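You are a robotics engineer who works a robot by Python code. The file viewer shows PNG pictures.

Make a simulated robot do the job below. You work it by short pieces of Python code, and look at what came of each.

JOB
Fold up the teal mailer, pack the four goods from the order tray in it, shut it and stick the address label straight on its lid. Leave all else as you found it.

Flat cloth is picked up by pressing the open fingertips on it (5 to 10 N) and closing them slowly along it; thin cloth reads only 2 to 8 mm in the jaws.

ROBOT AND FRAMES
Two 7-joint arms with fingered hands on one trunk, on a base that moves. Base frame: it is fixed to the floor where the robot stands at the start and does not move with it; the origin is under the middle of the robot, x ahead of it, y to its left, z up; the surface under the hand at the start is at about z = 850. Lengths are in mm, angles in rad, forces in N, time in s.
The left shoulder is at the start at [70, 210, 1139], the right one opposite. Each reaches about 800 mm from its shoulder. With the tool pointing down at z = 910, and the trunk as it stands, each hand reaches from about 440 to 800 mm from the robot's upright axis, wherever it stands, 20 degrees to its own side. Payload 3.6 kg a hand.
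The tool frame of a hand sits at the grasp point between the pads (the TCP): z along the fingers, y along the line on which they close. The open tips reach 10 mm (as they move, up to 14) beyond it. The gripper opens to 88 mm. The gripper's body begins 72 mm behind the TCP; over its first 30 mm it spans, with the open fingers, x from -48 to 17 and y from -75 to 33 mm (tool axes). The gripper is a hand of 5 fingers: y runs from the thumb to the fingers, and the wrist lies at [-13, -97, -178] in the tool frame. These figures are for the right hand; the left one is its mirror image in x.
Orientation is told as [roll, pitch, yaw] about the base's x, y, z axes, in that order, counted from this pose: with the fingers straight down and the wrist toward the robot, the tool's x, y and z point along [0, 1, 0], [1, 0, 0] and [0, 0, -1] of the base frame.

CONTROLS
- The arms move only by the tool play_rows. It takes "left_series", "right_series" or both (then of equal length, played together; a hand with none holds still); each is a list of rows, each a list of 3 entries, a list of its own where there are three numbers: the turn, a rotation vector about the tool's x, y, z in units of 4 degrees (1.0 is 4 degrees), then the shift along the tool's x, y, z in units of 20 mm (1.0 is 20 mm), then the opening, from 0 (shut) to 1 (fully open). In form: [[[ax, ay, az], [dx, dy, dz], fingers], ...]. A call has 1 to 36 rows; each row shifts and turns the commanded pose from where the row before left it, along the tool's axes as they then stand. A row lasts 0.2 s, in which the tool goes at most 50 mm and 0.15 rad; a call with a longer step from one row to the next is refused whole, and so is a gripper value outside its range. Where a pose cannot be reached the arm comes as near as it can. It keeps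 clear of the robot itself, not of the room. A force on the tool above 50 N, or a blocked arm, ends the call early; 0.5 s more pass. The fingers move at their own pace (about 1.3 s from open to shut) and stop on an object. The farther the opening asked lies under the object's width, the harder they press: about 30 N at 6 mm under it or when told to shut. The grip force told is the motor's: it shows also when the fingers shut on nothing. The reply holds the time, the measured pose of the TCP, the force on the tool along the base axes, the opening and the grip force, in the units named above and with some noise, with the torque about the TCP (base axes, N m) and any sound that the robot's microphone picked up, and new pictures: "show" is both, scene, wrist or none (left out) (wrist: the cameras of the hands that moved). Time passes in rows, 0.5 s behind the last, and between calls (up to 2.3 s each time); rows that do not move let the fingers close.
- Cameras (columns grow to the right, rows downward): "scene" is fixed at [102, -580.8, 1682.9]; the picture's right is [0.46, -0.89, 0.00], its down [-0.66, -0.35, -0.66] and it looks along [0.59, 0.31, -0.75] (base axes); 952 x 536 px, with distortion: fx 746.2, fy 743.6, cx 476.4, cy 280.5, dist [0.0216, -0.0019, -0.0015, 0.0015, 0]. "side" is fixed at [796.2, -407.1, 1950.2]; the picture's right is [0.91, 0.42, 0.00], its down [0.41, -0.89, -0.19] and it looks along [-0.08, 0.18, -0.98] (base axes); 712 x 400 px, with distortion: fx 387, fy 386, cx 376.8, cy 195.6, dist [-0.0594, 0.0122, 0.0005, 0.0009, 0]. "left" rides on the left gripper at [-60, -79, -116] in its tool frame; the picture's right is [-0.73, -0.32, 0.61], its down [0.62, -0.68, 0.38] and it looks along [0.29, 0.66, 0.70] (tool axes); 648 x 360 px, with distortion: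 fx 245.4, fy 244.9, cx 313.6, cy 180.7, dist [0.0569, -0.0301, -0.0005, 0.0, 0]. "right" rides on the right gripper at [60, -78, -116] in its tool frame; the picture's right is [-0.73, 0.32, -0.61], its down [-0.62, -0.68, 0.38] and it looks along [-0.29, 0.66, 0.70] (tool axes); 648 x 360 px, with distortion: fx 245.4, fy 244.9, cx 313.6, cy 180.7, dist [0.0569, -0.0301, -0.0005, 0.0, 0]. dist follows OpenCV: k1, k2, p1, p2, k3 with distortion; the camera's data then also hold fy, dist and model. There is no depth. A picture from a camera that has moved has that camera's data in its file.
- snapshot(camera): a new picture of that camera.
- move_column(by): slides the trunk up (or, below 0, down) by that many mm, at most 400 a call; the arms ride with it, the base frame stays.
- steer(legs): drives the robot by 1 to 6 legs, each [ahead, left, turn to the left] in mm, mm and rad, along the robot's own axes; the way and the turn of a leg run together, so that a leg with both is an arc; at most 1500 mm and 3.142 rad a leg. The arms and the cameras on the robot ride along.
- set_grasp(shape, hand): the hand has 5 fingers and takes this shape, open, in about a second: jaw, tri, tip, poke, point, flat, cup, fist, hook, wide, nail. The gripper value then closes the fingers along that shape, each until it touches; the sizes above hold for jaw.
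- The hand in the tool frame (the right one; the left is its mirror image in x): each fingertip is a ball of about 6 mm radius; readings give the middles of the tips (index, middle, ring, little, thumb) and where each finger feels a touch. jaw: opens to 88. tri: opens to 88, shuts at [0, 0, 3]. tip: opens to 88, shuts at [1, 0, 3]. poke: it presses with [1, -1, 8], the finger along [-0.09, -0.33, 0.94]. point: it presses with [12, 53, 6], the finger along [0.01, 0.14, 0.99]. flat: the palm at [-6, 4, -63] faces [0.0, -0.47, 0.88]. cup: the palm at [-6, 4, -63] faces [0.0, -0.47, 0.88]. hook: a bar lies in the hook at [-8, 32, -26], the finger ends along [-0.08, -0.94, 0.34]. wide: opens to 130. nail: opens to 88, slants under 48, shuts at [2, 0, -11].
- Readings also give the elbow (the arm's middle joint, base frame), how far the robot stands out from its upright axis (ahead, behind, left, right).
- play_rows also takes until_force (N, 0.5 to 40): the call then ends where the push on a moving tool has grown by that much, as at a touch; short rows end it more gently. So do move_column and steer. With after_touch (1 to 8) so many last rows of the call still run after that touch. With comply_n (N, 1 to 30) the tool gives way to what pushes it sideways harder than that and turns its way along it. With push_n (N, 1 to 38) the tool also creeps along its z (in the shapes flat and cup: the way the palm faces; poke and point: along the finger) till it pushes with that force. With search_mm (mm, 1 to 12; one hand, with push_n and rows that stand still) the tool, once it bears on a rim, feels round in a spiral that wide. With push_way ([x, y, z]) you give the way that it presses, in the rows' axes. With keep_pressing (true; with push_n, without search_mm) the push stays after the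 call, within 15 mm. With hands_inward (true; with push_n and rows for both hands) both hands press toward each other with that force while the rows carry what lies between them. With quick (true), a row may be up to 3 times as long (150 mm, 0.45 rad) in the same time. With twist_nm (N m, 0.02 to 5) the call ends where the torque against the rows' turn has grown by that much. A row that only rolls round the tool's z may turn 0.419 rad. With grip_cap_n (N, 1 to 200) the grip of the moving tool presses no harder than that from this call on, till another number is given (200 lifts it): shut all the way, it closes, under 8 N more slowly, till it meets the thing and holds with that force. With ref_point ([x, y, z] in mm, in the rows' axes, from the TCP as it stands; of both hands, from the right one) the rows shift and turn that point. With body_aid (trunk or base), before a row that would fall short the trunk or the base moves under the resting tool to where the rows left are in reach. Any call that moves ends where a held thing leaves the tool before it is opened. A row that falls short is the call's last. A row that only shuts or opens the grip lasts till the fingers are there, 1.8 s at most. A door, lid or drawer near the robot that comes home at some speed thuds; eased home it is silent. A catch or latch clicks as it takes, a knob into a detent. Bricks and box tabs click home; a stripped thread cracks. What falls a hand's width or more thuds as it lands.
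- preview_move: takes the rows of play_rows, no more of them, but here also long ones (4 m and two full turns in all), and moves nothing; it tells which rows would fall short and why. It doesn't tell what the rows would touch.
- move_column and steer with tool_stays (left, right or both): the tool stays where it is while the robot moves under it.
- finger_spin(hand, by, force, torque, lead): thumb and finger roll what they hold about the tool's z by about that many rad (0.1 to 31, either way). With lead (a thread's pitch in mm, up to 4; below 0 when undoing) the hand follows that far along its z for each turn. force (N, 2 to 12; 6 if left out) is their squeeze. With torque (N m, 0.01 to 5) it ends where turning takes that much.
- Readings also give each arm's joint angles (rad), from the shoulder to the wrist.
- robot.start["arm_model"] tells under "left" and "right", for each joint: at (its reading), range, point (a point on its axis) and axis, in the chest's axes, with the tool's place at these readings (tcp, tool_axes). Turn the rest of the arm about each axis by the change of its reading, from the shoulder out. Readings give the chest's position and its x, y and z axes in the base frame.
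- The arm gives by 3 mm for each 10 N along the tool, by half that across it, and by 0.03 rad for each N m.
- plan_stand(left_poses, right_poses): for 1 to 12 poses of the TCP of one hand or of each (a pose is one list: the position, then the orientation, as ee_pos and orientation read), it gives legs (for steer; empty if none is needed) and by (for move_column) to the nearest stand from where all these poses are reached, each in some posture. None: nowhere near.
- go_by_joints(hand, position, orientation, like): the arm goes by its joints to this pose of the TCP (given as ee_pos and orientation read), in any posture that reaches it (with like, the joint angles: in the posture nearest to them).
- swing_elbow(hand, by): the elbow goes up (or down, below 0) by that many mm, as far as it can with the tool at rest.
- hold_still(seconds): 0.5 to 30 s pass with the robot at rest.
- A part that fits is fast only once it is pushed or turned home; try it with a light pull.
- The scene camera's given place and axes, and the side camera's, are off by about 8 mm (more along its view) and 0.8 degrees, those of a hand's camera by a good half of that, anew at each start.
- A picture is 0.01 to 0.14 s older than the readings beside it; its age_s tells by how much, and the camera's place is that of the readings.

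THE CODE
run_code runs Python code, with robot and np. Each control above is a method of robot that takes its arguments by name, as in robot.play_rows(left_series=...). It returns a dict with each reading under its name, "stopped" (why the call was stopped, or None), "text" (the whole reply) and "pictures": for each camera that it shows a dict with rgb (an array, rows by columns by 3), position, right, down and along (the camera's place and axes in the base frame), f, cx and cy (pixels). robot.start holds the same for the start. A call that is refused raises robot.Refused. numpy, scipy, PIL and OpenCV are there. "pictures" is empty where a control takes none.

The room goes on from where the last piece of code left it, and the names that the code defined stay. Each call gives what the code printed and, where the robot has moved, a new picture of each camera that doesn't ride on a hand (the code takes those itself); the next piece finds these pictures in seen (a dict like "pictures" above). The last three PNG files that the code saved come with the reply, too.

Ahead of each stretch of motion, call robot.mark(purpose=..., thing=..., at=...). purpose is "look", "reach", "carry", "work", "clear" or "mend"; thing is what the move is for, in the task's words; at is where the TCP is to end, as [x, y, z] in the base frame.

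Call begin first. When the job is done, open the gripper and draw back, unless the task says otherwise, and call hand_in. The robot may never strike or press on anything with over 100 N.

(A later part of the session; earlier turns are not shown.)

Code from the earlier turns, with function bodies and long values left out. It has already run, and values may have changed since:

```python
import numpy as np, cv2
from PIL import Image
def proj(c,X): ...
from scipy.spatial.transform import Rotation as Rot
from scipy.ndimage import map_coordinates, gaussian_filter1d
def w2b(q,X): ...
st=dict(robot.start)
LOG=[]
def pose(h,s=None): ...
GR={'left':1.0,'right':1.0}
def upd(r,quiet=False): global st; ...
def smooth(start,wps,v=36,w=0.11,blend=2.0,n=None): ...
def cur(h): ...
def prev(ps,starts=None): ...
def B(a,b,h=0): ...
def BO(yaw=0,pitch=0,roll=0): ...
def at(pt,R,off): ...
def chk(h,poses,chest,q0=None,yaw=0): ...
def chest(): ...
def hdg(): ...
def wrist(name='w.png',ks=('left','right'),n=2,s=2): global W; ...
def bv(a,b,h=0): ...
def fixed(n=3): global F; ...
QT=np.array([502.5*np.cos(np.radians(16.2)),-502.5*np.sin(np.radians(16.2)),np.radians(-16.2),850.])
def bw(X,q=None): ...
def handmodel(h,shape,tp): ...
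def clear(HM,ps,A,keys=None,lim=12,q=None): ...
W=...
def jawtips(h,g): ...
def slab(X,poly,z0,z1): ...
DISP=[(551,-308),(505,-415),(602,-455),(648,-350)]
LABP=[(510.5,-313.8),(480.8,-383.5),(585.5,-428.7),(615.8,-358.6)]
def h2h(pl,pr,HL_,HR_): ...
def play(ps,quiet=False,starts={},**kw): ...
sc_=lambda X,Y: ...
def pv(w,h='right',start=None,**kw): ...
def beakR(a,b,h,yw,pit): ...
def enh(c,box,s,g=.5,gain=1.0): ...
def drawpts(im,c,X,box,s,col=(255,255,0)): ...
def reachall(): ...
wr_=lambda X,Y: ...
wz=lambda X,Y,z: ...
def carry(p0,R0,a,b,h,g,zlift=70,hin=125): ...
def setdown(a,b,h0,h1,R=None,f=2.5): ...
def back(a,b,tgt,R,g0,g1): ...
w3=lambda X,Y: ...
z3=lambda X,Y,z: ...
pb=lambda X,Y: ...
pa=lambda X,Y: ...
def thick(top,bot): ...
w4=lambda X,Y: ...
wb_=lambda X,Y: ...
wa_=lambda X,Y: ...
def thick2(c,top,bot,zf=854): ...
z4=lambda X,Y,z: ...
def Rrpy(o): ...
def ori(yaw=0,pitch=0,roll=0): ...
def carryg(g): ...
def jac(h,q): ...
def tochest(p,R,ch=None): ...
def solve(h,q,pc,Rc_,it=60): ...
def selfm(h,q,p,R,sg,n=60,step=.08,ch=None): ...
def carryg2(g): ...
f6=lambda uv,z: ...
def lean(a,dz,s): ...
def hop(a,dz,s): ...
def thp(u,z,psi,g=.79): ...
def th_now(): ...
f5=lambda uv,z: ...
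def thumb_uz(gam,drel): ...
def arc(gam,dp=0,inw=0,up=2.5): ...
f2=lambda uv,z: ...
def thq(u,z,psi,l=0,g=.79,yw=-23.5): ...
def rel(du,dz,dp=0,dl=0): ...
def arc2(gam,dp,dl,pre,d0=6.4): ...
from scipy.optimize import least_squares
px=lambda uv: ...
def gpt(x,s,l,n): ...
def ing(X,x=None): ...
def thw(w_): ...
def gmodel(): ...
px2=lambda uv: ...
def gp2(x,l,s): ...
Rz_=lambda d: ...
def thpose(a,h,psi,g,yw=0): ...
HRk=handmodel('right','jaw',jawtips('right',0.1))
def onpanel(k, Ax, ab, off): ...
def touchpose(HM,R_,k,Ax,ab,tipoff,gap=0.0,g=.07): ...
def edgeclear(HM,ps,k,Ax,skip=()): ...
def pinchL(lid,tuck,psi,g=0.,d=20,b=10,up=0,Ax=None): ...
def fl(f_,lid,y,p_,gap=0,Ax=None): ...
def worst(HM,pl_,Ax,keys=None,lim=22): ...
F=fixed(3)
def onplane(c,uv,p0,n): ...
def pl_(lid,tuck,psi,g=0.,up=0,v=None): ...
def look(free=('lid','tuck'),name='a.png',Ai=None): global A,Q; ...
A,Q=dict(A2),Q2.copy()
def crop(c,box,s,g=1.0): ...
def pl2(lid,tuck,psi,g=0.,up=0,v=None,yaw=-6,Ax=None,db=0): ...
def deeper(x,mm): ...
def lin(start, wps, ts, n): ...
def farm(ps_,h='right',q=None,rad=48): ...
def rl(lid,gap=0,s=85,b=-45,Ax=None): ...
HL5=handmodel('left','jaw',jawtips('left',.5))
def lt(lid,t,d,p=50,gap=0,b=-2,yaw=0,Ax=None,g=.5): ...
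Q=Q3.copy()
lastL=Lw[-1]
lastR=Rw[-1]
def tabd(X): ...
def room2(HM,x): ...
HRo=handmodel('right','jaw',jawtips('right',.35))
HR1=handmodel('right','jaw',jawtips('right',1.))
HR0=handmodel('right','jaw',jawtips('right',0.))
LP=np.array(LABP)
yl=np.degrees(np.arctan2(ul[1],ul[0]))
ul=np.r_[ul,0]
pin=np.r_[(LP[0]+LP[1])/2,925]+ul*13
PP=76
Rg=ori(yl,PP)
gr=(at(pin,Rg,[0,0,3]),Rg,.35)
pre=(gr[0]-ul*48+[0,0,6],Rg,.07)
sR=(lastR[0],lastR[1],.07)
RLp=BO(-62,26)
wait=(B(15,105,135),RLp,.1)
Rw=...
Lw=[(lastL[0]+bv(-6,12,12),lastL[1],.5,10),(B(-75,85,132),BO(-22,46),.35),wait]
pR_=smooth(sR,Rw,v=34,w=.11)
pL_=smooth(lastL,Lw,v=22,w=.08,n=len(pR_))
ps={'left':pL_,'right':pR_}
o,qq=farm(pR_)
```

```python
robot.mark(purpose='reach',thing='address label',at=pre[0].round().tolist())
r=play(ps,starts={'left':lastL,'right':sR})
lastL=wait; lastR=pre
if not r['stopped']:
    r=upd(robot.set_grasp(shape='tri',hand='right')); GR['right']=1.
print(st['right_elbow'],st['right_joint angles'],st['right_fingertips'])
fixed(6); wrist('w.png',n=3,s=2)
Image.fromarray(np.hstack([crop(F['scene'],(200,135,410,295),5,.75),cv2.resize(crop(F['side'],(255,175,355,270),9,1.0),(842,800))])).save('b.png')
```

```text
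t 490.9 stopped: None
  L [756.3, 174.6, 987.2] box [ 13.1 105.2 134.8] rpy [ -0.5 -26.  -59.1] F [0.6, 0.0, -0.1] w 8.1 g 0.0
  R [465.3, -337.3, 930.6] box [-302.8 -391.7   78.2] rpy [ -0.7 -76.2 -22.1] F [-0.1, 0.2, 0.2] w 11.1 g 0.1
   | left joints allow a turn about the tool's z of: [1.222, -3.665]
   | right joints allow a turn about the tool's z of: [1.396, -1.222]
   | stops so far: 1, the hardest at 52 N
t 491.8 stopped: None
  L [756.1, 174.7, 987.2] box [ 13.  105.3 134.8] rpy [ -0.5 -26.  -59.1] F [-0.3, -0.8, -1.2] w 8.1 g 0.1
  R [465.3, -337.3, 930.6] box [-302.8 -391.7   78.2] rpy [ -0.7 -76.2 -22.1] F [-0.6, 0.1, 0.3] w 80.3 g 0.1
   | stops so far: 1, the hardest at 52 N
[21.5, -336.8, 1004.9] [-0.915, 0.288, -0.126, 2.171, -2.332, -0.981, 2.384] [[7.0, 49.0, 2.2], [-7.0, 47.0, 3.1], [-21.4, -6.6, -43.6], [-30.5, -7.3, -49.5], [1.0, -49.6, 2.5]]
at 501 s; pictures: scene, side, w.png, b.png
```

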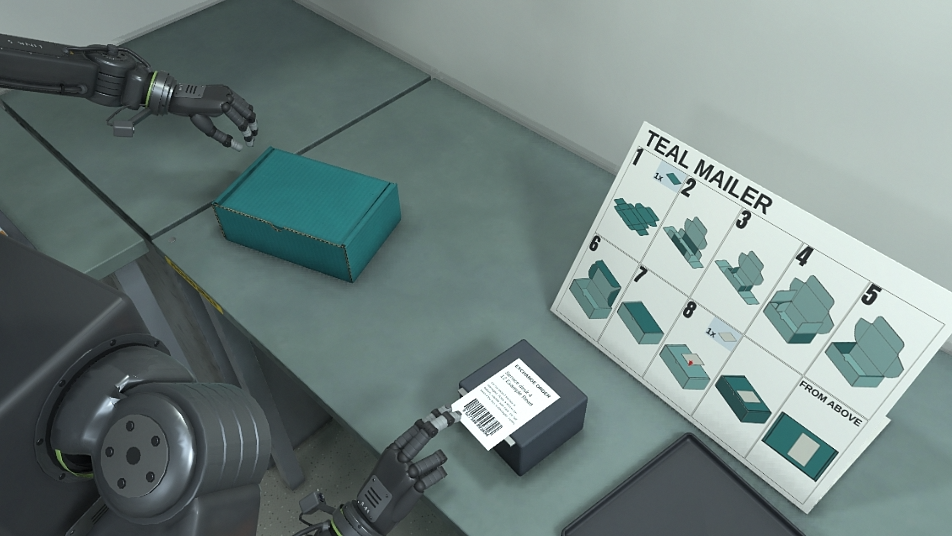

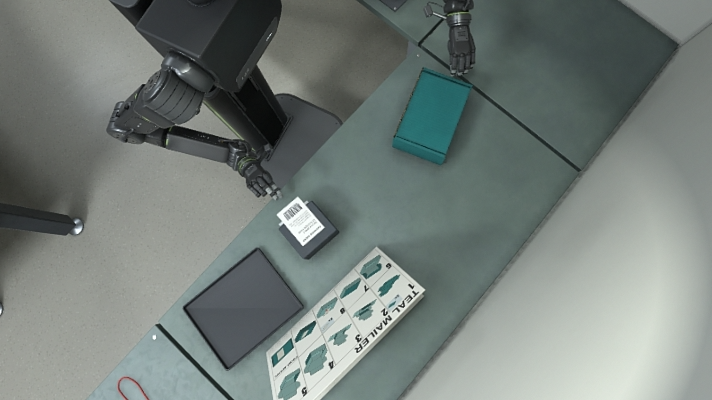

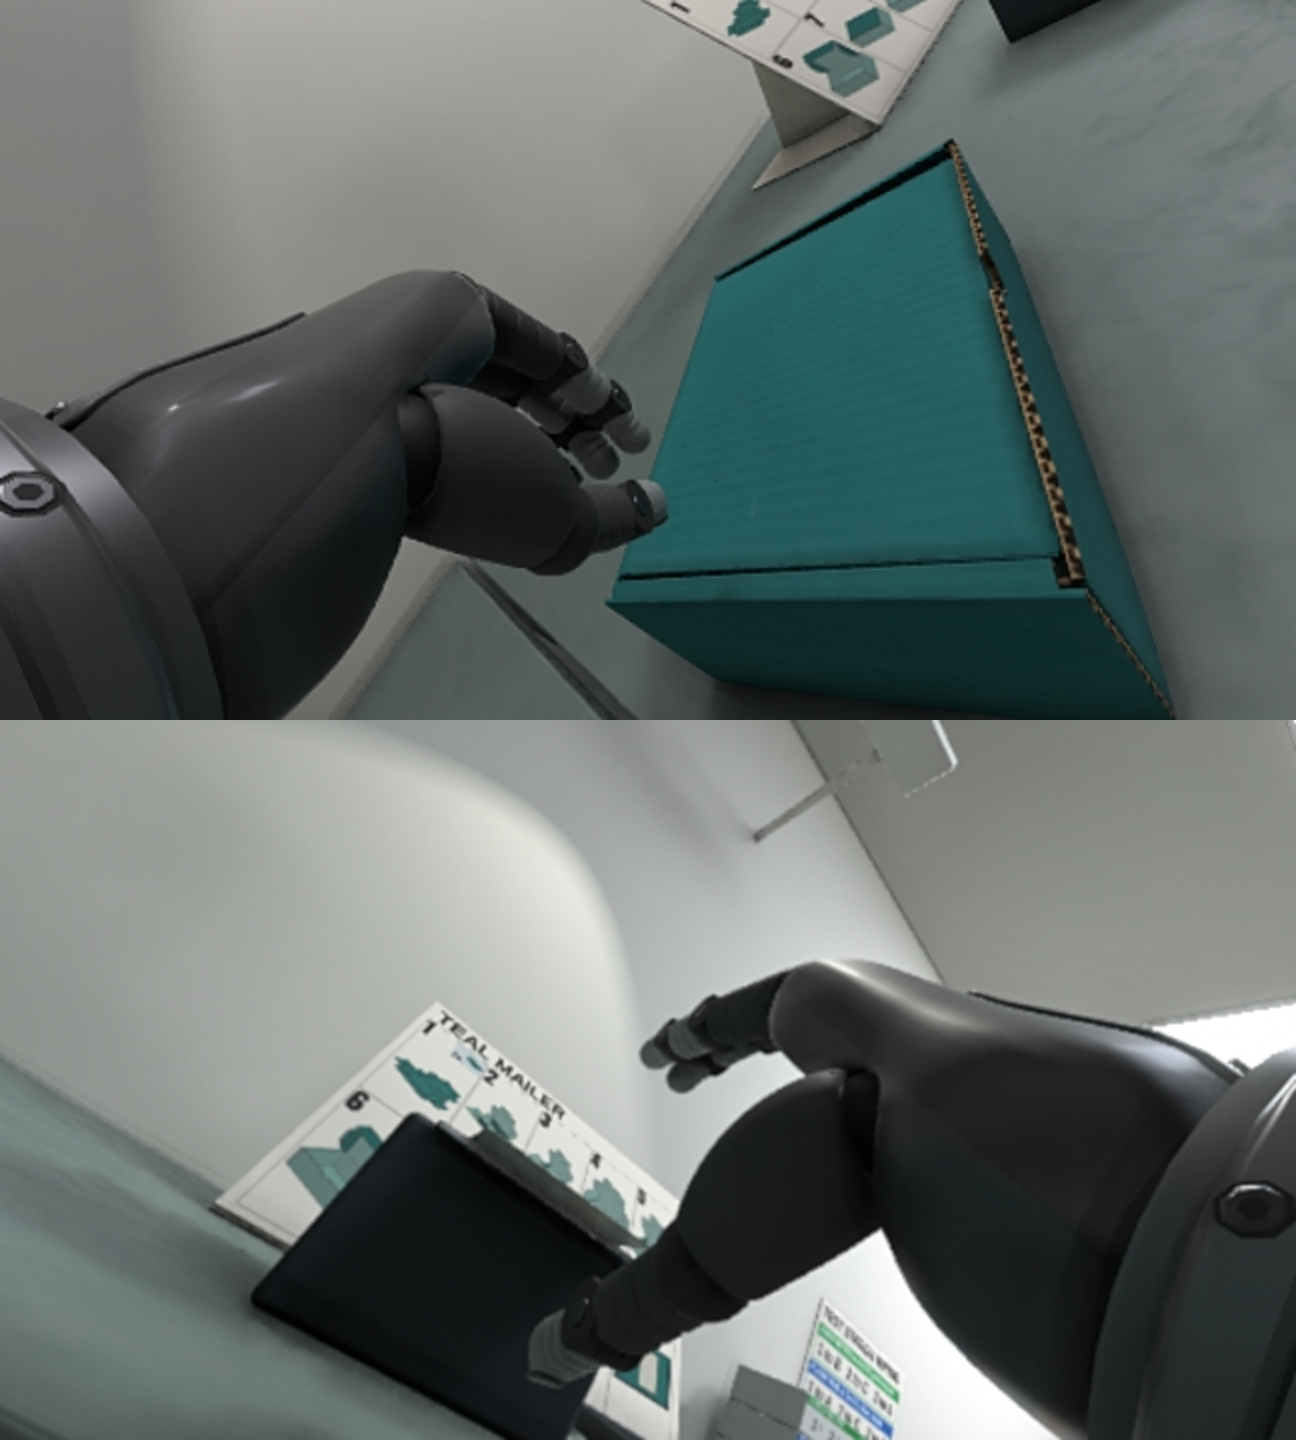

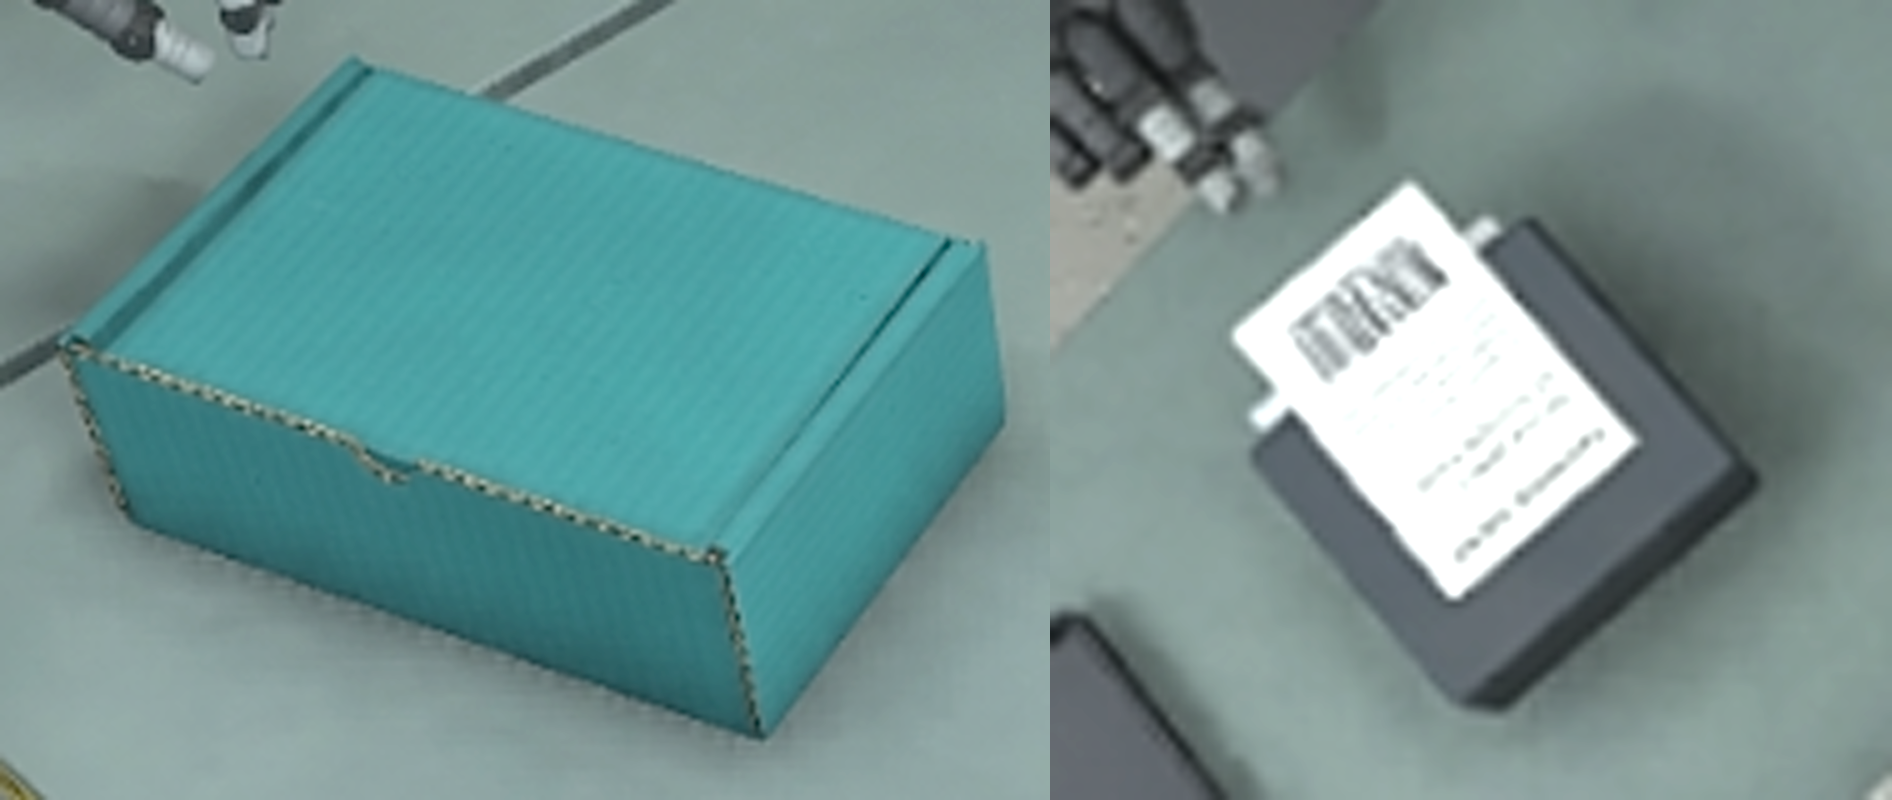

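```python
def quadfit(c,corners,thr=None,w=2.5,skip=None):
    """refine a bright quad's edges; returns refined corners (px)"""
    im=c['rgb'].astype('f4').min(2); U=np.array(corners,float); L_=[]
    for i in range(4):
        a,b=U[i],U[(i+1)%4]; d=(b-a)/np.linalg.norm(b-a); n=np.array([d[1],-d[0]])
        if n@((a+b)/2-U.mean(0))<0: n=-n
        ts=np.linspace(.12,.88,30); pts=a+(b-a)*ts[:,None]; o=np.arange(-w,w+.01,.1)
        pp=pts[:,None]+n*o[None,:,None]; pr=map_coordinates(im,[pp[...,1],pp[...,0]],order=1)
        hi,lo=pr[:,:6].mean(1),pr[:,-6:].mean(1); ok=hi-lo>60
        e=(np.clip((pr-lo[:,None])/(hi-lo+1e-6)[:,None],0,1).sum(1)-.5)*.1+o[0]
        X=(pts+n*e[:,None])[ok]
        l=cv2.fitLine(X.astype('f4'),cv2.DIST_HUBER,.2,.01,.01).ravel(); L_.append((l[2:],l[:2]))
    out=[]
    for i in range(4):
        (p1,d1),(p2,d2)=L_[i-1],L_[i]; t=np.linalg.solve(np.c_[d1,-d2],p2-p1); out.append(p1+d1*t[0])
    return np.array(out)
L3=np.c_[np.array(LABP),np.full(4,925.)]
us={k:quadfit(F[k],quadfit(F[k],proj(F[k],L3))) for k in F}
for k in F: print(k,us[k].round(1).tolist(),(us[k]-proj(F[k],L3)).round(1).tolist())
c=W['right']; im=cv2.resize(c['rgb'][170:300,190:360],None,fx=8,fy=8,interpolation=cv2.INTER_CUBIC); im=(255*(im/255.)**.65).astype('u1')
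for u,v in (proj(c,L3[:2])-[190,170]+.5)*8: cv2.circle(im,(int(u),int(v)),4,(255,0,0),-1)
Image.fromarray(im).save('a.png')
```

```text
scene [[447.1000061035156, 406.70001220703125], [487.6000061035156, 450.29998779296875], [560.0, 396.70001220703125], [518.4000244140625, 357.6000061035156]] [[-0.3, -0.4], [-0.4, -0.0], [-0.3, 0.0], [-0.1, 0.2]]
side [[297.3999938964844, 195.89999389648438], [276.0, 214.10000610351562], [302.3999938964844, 245.89999389648438], [324.29998779296875, 227.10000610351562]] [[-0.0, -0.0], [-0.1, -0.1], [-0.3, 0.0], [-0.2, 0.1]]
at 501 s; pictures: a.png
```

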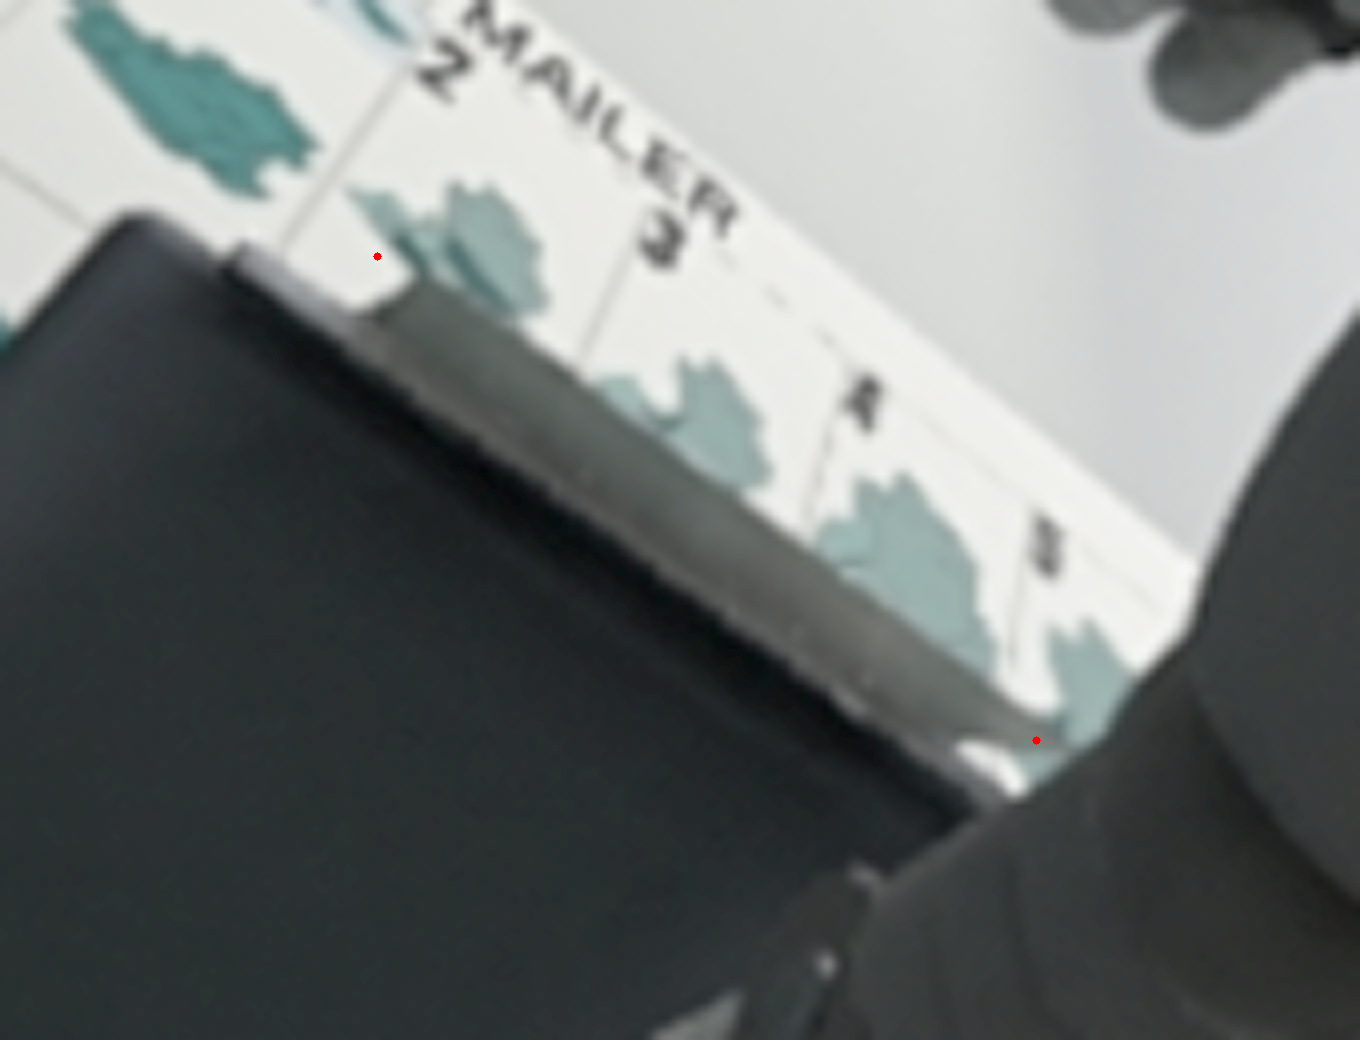

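```python
pin2=pin+np.array([-0.8,-1.5,0.7])
gr=(at(pin2,Rg,[0,0,3]),Rg,.22)
s0=(cur('right')[0],cur('right')[1],1.)
ps_=smooth(s0,[(gr[0]-ul*22,Rg,.55),gr],v=10,w=.05)
ps_+= [(gr[0],Rg,0.)]*2
robot.mark(purpose='reach',thing='address label',at=gr[0].round().tolist())
r=play({'right':ps_},starts={'right':s0},grip_cap_n=10)
lastR=(gr[0],Rg,0.)
print(gr[0].round(1),st['right_fingertips'],st['right_ft_torque'])
fixed(2); wrist('w.png',ks=('right',),n=2,s=2)
Image.fromarray(np.hstack([crop(F['scene'],(420,325,600,485),5,1.),cv2.resize(crop(F['side'],(255,175,355,270),9,1.0),(842,800))])).save('b.png')
```

```text
t 505.2 stopped: None
  L [756.1, 174.9, 987.1] box [ 13.  105.5 134.7] rpy [ -0.5 -26.  -59.1] F [-0.7, -0.1, -0.8] w 8.1 g 0.0
  R [502.6, -352.6, 927.6] box [-266.3 -408.8   75.2] rpy [  0.5 -76.  -23.9] F [0.7, 0.3, 4.9] w 0.0 g 10.5
   | left_mean force: [0.18, 0.1, -0.33]
   | right_mean force: [-0.21, -0.01, 2.57]
   | right_touch: [[8.3, -0.6, 3.7], [-7.7, -1.3, 3.8], -, -, [0.7, -2.8, 1.1]]
   | right joints allow a turn about the tool's z of: [1.222, -1.745]
   | stops so far: 1, the hardest at 52 N
[ 504.1 -354.1  926.4] [[8.1, 2.2, 2.6], [-7.4, 2.9, 2.7], [-20.6, -5.2, -49.1], [-30.4, -7.4, -56.0], [0.3, -6.9, 2.2]] [0.0, -0.02, 0.01]
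at 505 s; pictures: scene, side, w.png, b.png
```

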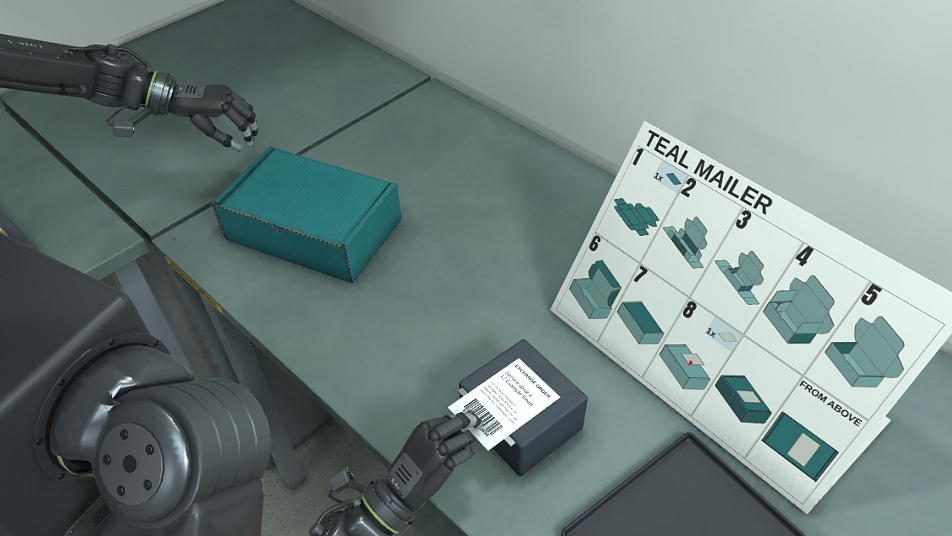

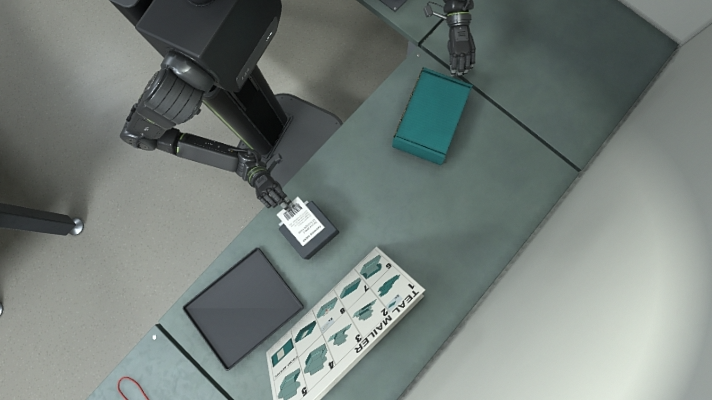

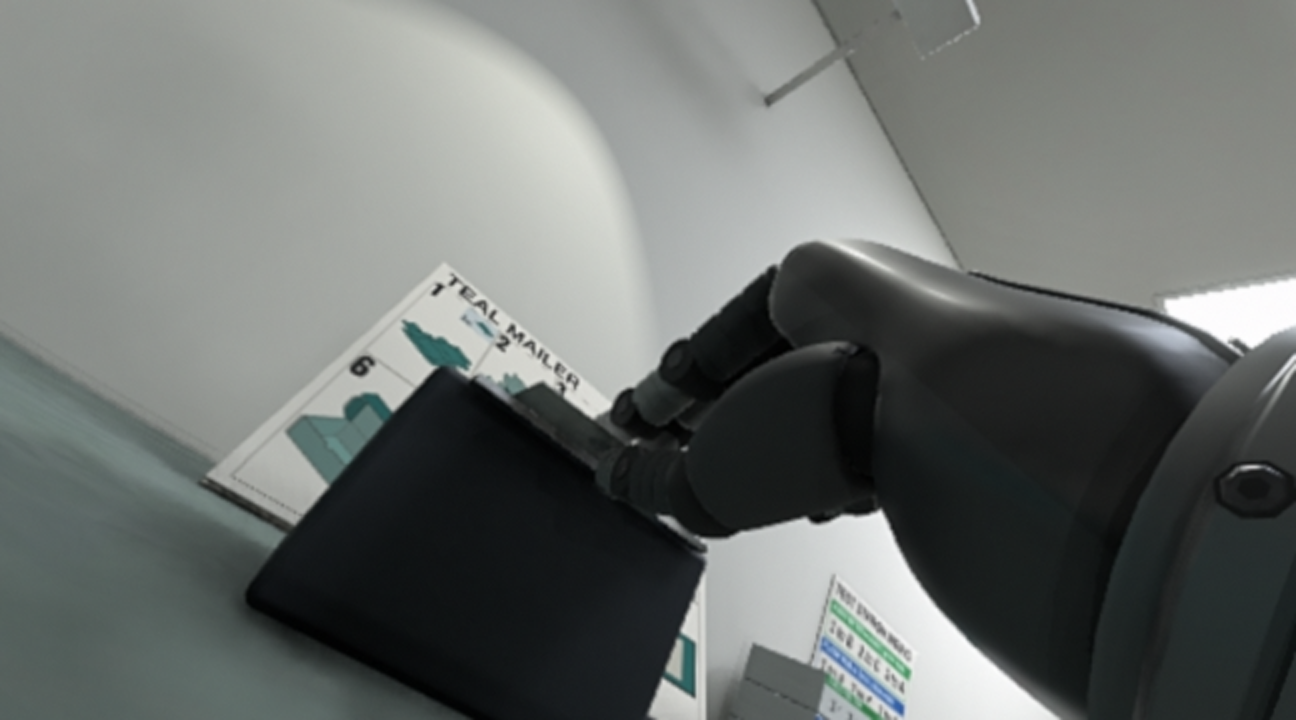

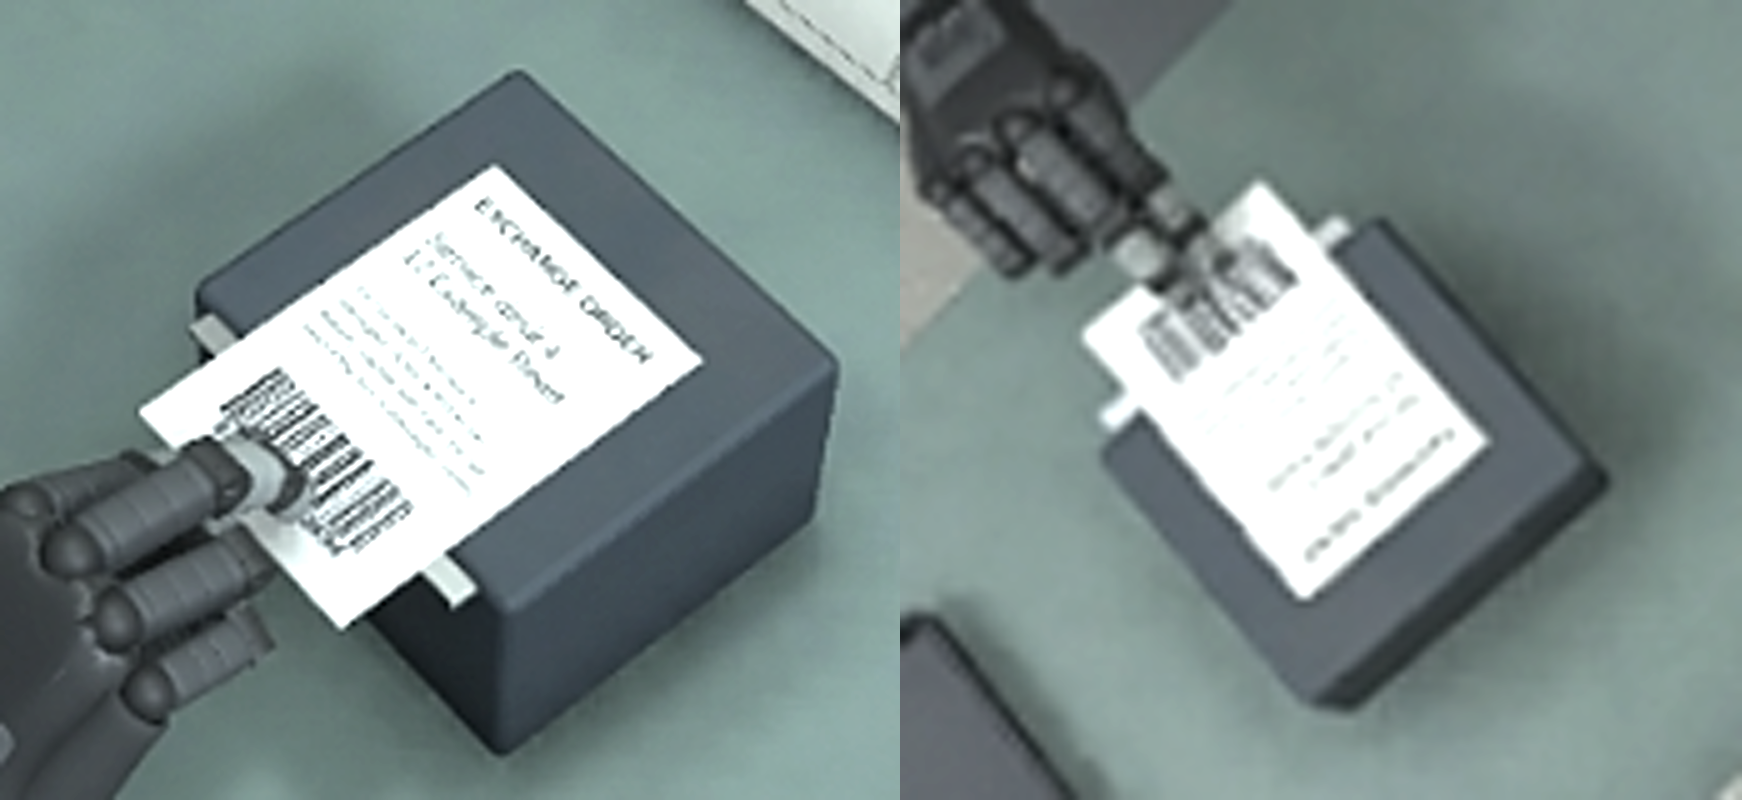

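```python
Rw=[(lastR[0]-ul*2+[0,0,12],Rg,0.),(lastR[0]-ul*8+[0,0,32],Rg,0.),(lastR[0]-ul*10+[0,8,55],Rg,0.)]
ps={'right':lin(lastR,Rw,[.35,.7,1.],12)}
r=prev(ps,{'right':lastR})
robot.mark(purpose='carry',thing='address label',at=Rw[-1][0].round().tolist())
r=play(ps,starts={'right':lastR},until_force=14)
lastR=Rw[-1]
print(st['right_fingertips'],st['right_ft_torque'])
fixed(2); wrist('w.png',ks=('right',),n=2,s=2)
Image.fromarray(np.hstack([crop(F['scene'],(400,300,600,485),5,1.)[:900],cv2.resize(crop(F['side'],(245,170,355,270),9,1.0),(990,900))])).save('b.png')
```

```text
preview: every row is in reach
right fingertips at the last pose, as now bent (base frame): [[499.0, -336.0, 983.0], [493.0, -350.0, 984.0], [440.0, -341.0, 988.0], [430.0, -347.0, 988.0], [493.0, -342.0, 974.0]]
t 508.4 stopped: None
  L [756.0, 174.8, 987.3] box [ 12.9 105.4 134.9] rpy [ -0.5 -26.  -59.1] F [-0.4, 0.1, -0.9] w 8.1 g 0.1
  R [493.2, -340.8, 981.7] box [-275.1 -396.6  129.3] rpy [  0.4 -75.7 -23.7] F [0.1, -0.3, 0.3] w 0.0 g 9.6
   | right_touch: [[5.7, -3.6, 3.2], [-7.9, -1.1, 3.0], -, -, [-0.3, -2.1, 1.4]]
   | right joints allow a turn about the tool's z of: [1.047, -1.047]
   | stops so far: 1, the hardest at 52 N
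[[7.4, 0.8, 2.9], [-7.4, 2.9, 2.7], [-21.7, -4.6, -53.5], [-30.7, -4.3, -59.1], [0.2, -6.2, 2.1]] [-0.01, -0.05, 0.01]
at 508 s; pictures: scene, side, w.png, b.png
```

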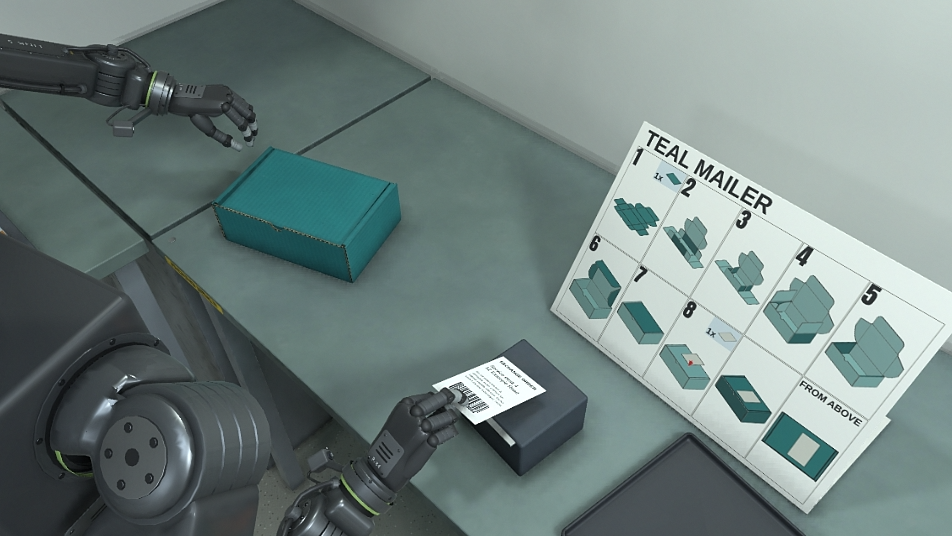

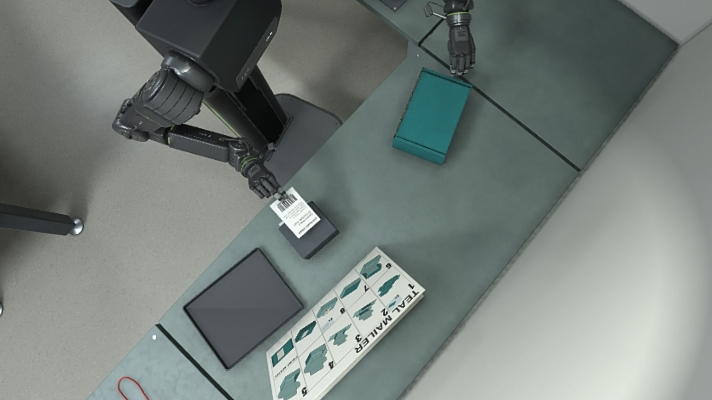

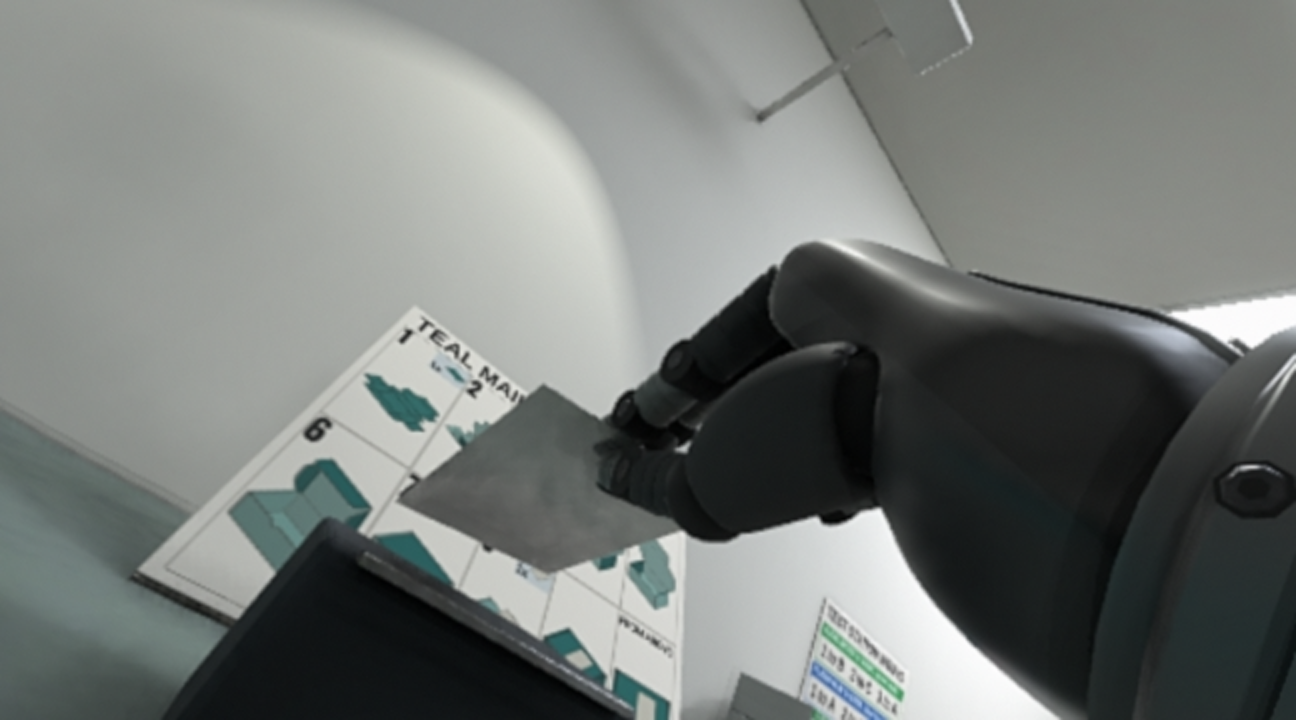

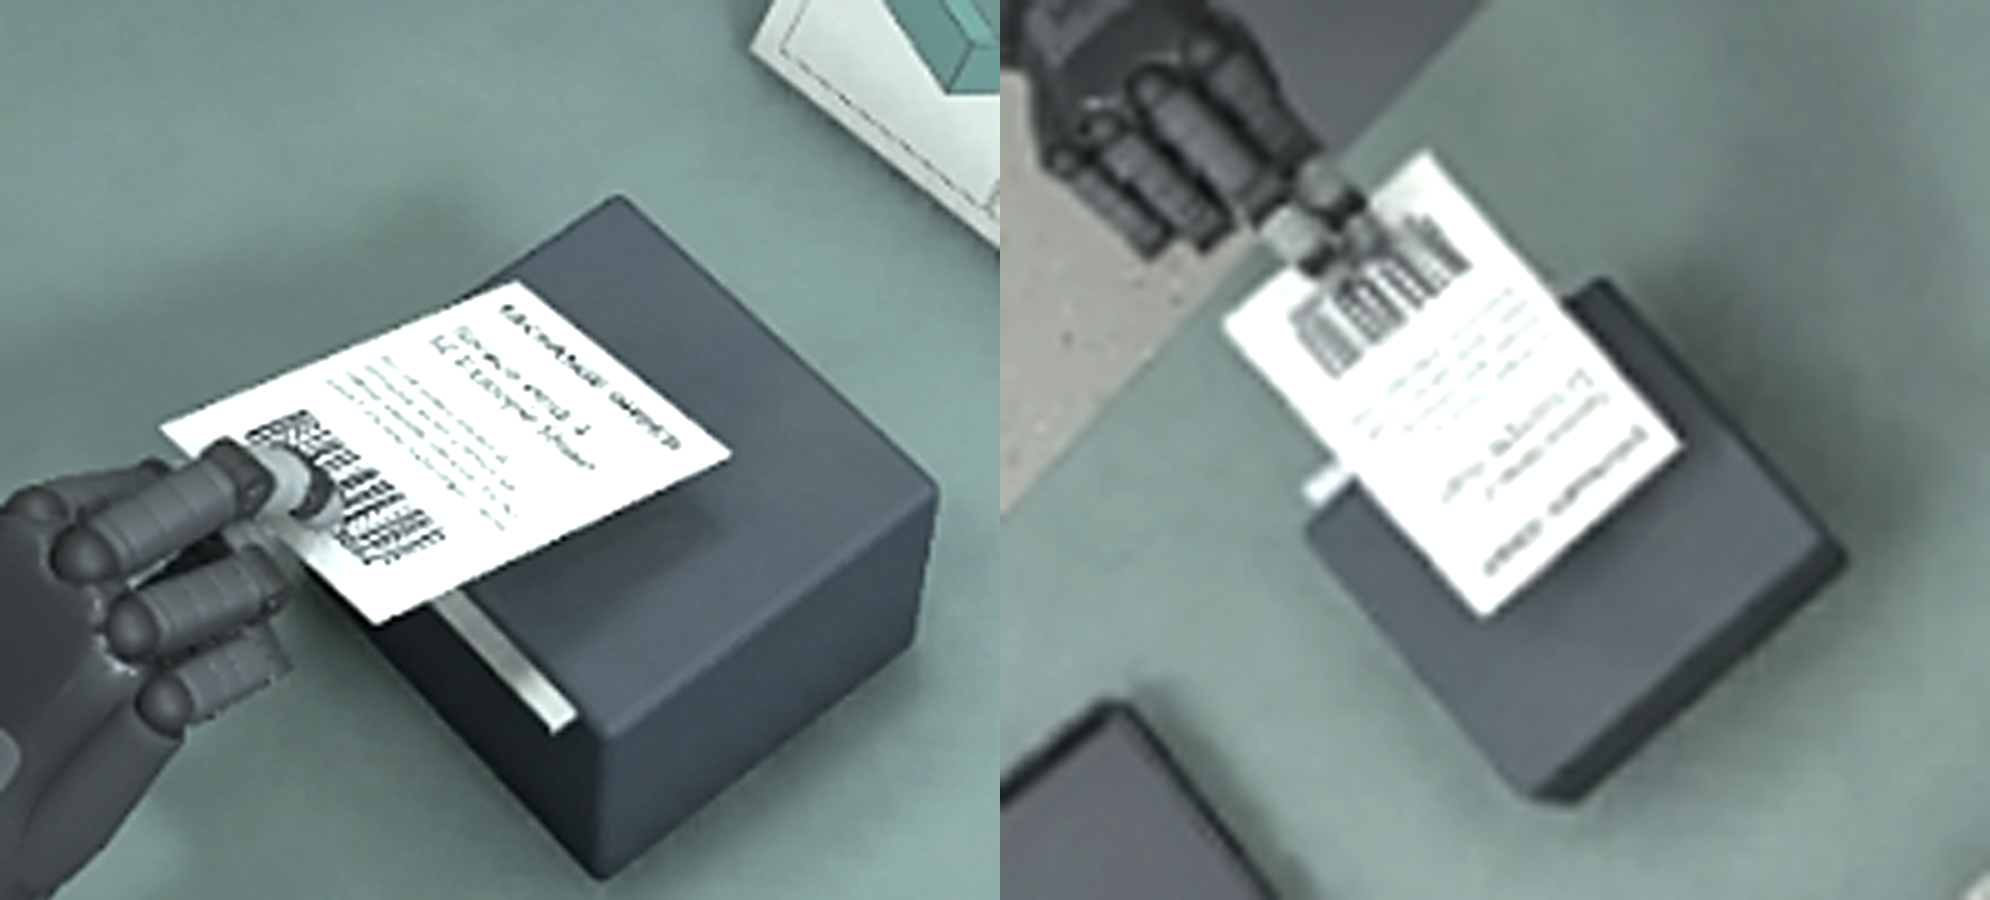

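```python
fixed(4); wrist('w.png',ks=('right',),n=3,s=2)
LM=np.array([[-57,38.,0],[-57,-38,0],[57,-38,0],[57,38,0]])  # FL,FR,BR,BL in label frame (x along, y left)
u0={'scene':np.array([[160,427],[377,627],[732,455],[518,280]])/5-.5+[400,300],'side':(np.array([[1425,148],[1220,322],[1483,618],[1687,445]])-[1000,0])/9-.5+[245,170]}
def edgeobs(c,U,w=2.5,thr=60,sign=1):
    im=c['rgb'].astype('f4').min(2)*sign; U=np.array(U,float); out=[]
    for i in range(4):
        a,b=U[i],U[(i+1)%4]; d=(b-a)/np.linalg.norm(b-a); n=np.array([d[1],-d[0]])
        if n@((a+b)/2-U.mean(0))<0: n=-n
        ts=np.linspace(.08,.92,24); pts=a+(b-a)*ts[:,None]; o=np.arange(-w,w+.01,.1)
        pp=pts[:,None]+n*o[None,:,None]; pr=map_coordinates(im,[pp[...,1],pp[...,0]],order=1)
        hi,lo=pr[:,:6].mean(1),pr[:,-6:].mean(1); ok=(hi-lo>thr)&(hi>.88*np.percentile(hi,80))
        e=(np.clip((pr-lo[:,None])/(hi-lo+1e-6)[:,None],0,1).sum(1)-.5)*.1+o[0]
        out.append((pts+n*e[:,None])[ok])
    return out
def labfit(cams,U0,x0,fixz=None,verbose=True):
    x=np.array(x0,float)
    cor=lambda x:(LM*[1+x[6]/57,1+x[6]/38,1])@Rot.from_euler('xyz',x[3:6],degrees=True).as_matrix().T+x[:3]
    if U0: x=least_squares(lambda x:np.r_[np.concatenate([(proj(c,cor(x))-U0[k]).ravel() for k,c in cams.items()]),x[6]],x).x
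    for w in (2.5,2.2,2.0):
        ob={k:edgeobs(c,proj(c,cor(x)),w) for k,c in cams.items()}
        def f(x):
            res=[]
            for k,c in cams.items():
                U=proj(c,cor(x))
                for i in range(4):
                    a,b=U[i],U[(i+1)%4]; d=(b-a)/np.linalg.norm(b-a); res.append((ob[k][i]-a)@np.array([d[1],-d[0]]))
            res.append([x[6]*.3])
            if fixz is not None: res.append([x[3]*3,(x[4]-fixz)*3])
            return np.concatenate(res)
        s=least_squares(f,x,loss='soft_l1',f_scale=.2); x=s.x
    if verbose: print('label',x.round(2),'mad %.3f'%np.median(np.abs(s.fun)),{k:[len(e) for e in ob[k]] for k in ob})
    return x,cor(x)
xl,Cl=labfit(F,u0,[535,-358,966,0,20,-23,0])
print(Cl.round(1))
pR,RR_=pose('right'); Rlab=Rot.from_euler('xyz',xl[3:6],degrees=True).as_matrix()
Ct=(Cl-pR)@RR_; print('tool frame corners',Ct.round(1).tolist())
Rrel=RR_.T@Rlab; crel=RR_.T@(xl[:3]-pR); print(Rrel.round(3),crel.round(1))
c=W['right']; uw=np.array([[545,385],[690,524],[550,573],[398,498]])/2-.5
print('wrist residual',(uw-proj(c,Cl)).round(1).tolist())
s=least_squares(lambda x:(proj(c,(LM@Rot.from_euler('xyz',x[3:6],degrees=True).as_matrix().T+x[:3]))-uw)[[0,2,3]].ravel().tolist()+list((x[:3]-xl[:3])*.05),xl[:6]); print('wrist fit',s.x.round(1))
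```

```text
label [ 535.13 -358.42  963.95   -6.2    19.09  -23.51    0.01] mad 0.070 {'scene': [9, 24, 24, 24], 'side': [11, 23, 24, 24]}
[[ 499.6 -301.7  978.7]
 [ 471.9 -372.1  986.5]
 [ 570.7 -415.1  949.2]
 [ 598.4 -344.7  941.4]]
tool frame corners [[38.4, -5.3, -8.6], [-37.2, 2.9, -8.1], [-37.6, -6.6, 105.5], [38.0, -14.8, 105.1]]
[[-0.004  0.994  0.109]
 [-0.083 -0.108  0.991]
 [ 0.997 -0.006  0.083]] [ 0.4 -6.  48.5]
wrist residual [[8.8, 4.6], [-17.2, 10.2], [5.1, 2.9], [5.6, 1.9]]
wrist fit [ 529.7 -360.7  963.7   -5.5   18.3  -23.4]
at 508 s; pictures: w.png
```

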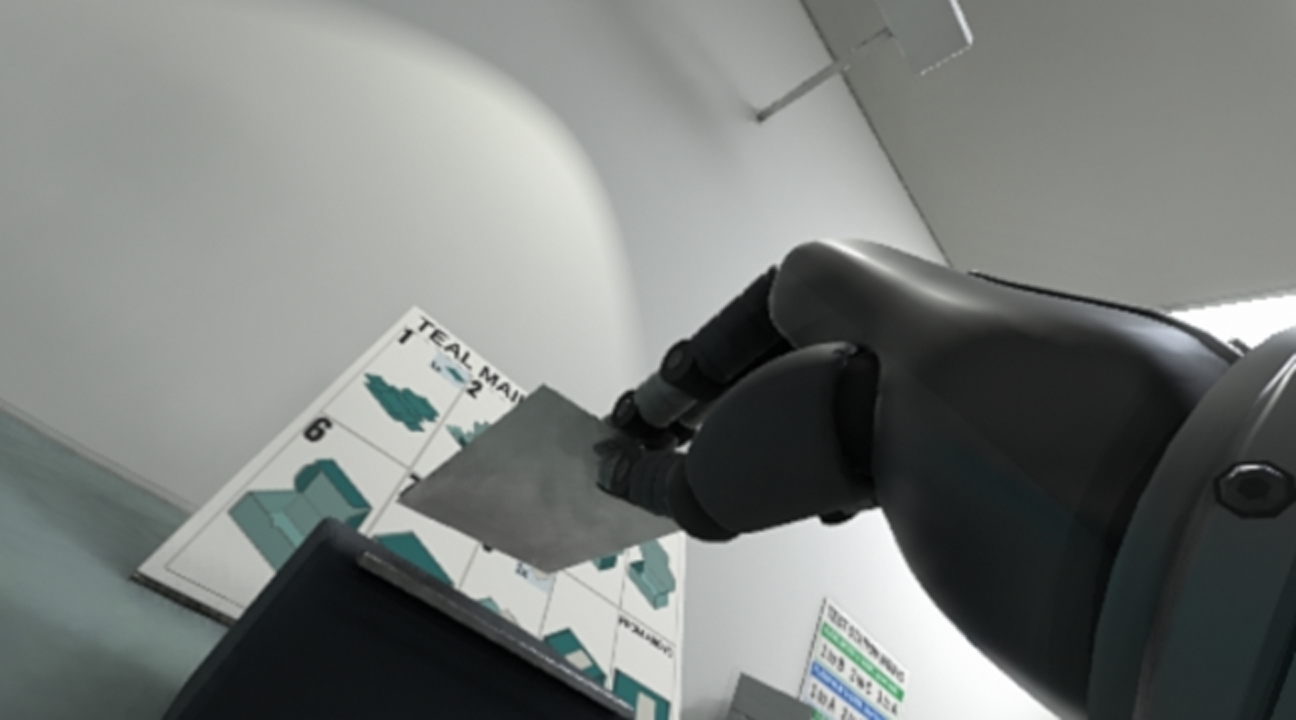

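```python
A.update(lid=91,tuck=89,flR=88,flL=101,back=90,front=90)
def boxfit(cams,q0,verbose=True):
    # silhouette edges of the shut box: cuboid a0..a1, b0..b1, top h; free: pose and sizes
    def cub(x):
        a,b,h=x[3],x[4],x[5]
        V=np.array([[sa*a,sb*b,z] for z in(-2.4,h) for sa,sb in((-1,1),(-1,-1),(1,-1),(1,1))],float)
        return bw(V,np.array([x[0],x[1],np.radians(x[2]),852.4]))
    x=np.r_[q0[:2],np.degrees(q0[2]),78,120,77.]
    for w in (4,3,2.2):
        ob=[]
        for k,c in cams.items():
            im=c['rgb'].astype('f4'); T=(im[...,1]-im[...,0])/(im[...,1]+8)
            U=proj(c,cub(x)); hull=cv2.convexHull(U.astype('f4'),returnPoints=False).ravel()
            for i,j in zip(hull,np.roll(hull,-1)):
                V=cub(x); ts=np.linspace(.12,.88,26); X=V[i]+(V[j]-V[i])*ts[:,None]; pts=proj(c,X)
                d=(U[j]-U[i])/np.linalg.norm(U[j]-U[i]); n=np.array([d[1],-d[0]])
                if n@((U[i]+U[j])/2-U.mean(0))<0: n=-n
                if np.linalg.norm(U[j]-U[i])<25: continue
                o=np.arange(-w-1,w+1.01,.2); pp=pts[:,None]+n*o[None,:,None]; pr=map_coordinates(T,[pp[...,1],pp[...,0]],order=1)
                hi,lo=pr[:,:4].mean(1),pr[:,-4:].mean(1); ok=(hi>.33)&(lo<.27)&(lo>.04)
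                e=(np.clip((pr-lo[:,None])/(hi-lo+1e-6)[:,None],0,1).sum(1)-.5)*.2+o[0]
                ob.append((k,c,i,j,ts[ok],(pts+n*e[:,None])[ok],n))
        def f(x):
            V=cub(x); return np.concatenate([(proj(c,V[i]+(V[j]-V[i])*t[:,None])-p)@n for k,c,i,j,t,p,n in ob if len(t)]+[(x[3:]-[78,120,77])*.1])
        s=least_squares(f,x,loss='soft_l1',f_scale=.3); x=s.x
    if verbose: print(list(cams),x.round(2),'mad %.2f'%np.median(np.abs(s.fun)),[(k,int(i),int(j),len(t)) for k,c,i,j,t,p,n in ob])
    return x
fixed(6)
xb=boxfit(F,Q); boxfit({'scene':F['scene']},Q); boxfit({'side':F['side']},Q)
print(Q[:2],np.degrees(Q[2]))
```

```text
['scene', 'side'] [748.79  69.61   2.9   76.01 118.49  75.76] mad 0.28 [('scene', 2, 1, 26), ('scene', 1, 0, 26), ('scene', 0, 4, 25), ('scene', 4, 7, 26), ('scene', 7, 6, 26), ('scene', 6, 2, 26), ('side', 7, 6, 26), ('side', 2, 1, 26), ('side', 5, 4, 26), ('side', 4, 7, 26)]
['scene'] [749.28  70.16   2.44  76.47 119.02  75.18] mad 0.31 [('scene', 2, 1, 26), ('scene', 1, 0, 26), ('scene', 0, 4, 25), ('scene', 4, 7, 26), ('scene', 7, 6, 26), ('scene', 6, 2, 26)]
['side'] [749.08  68.72   3.13  75.25 117.36  76.26] mad 0.06 [('side', 7, 6, 26), ('side', 2, 1, 26), ('side', 5, 4, 26), ('side', 4, 7, 26)]
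[748.368  68.87 ] 2.832324188174072
at 508 s; pictures: none, as the robot has not moved
```

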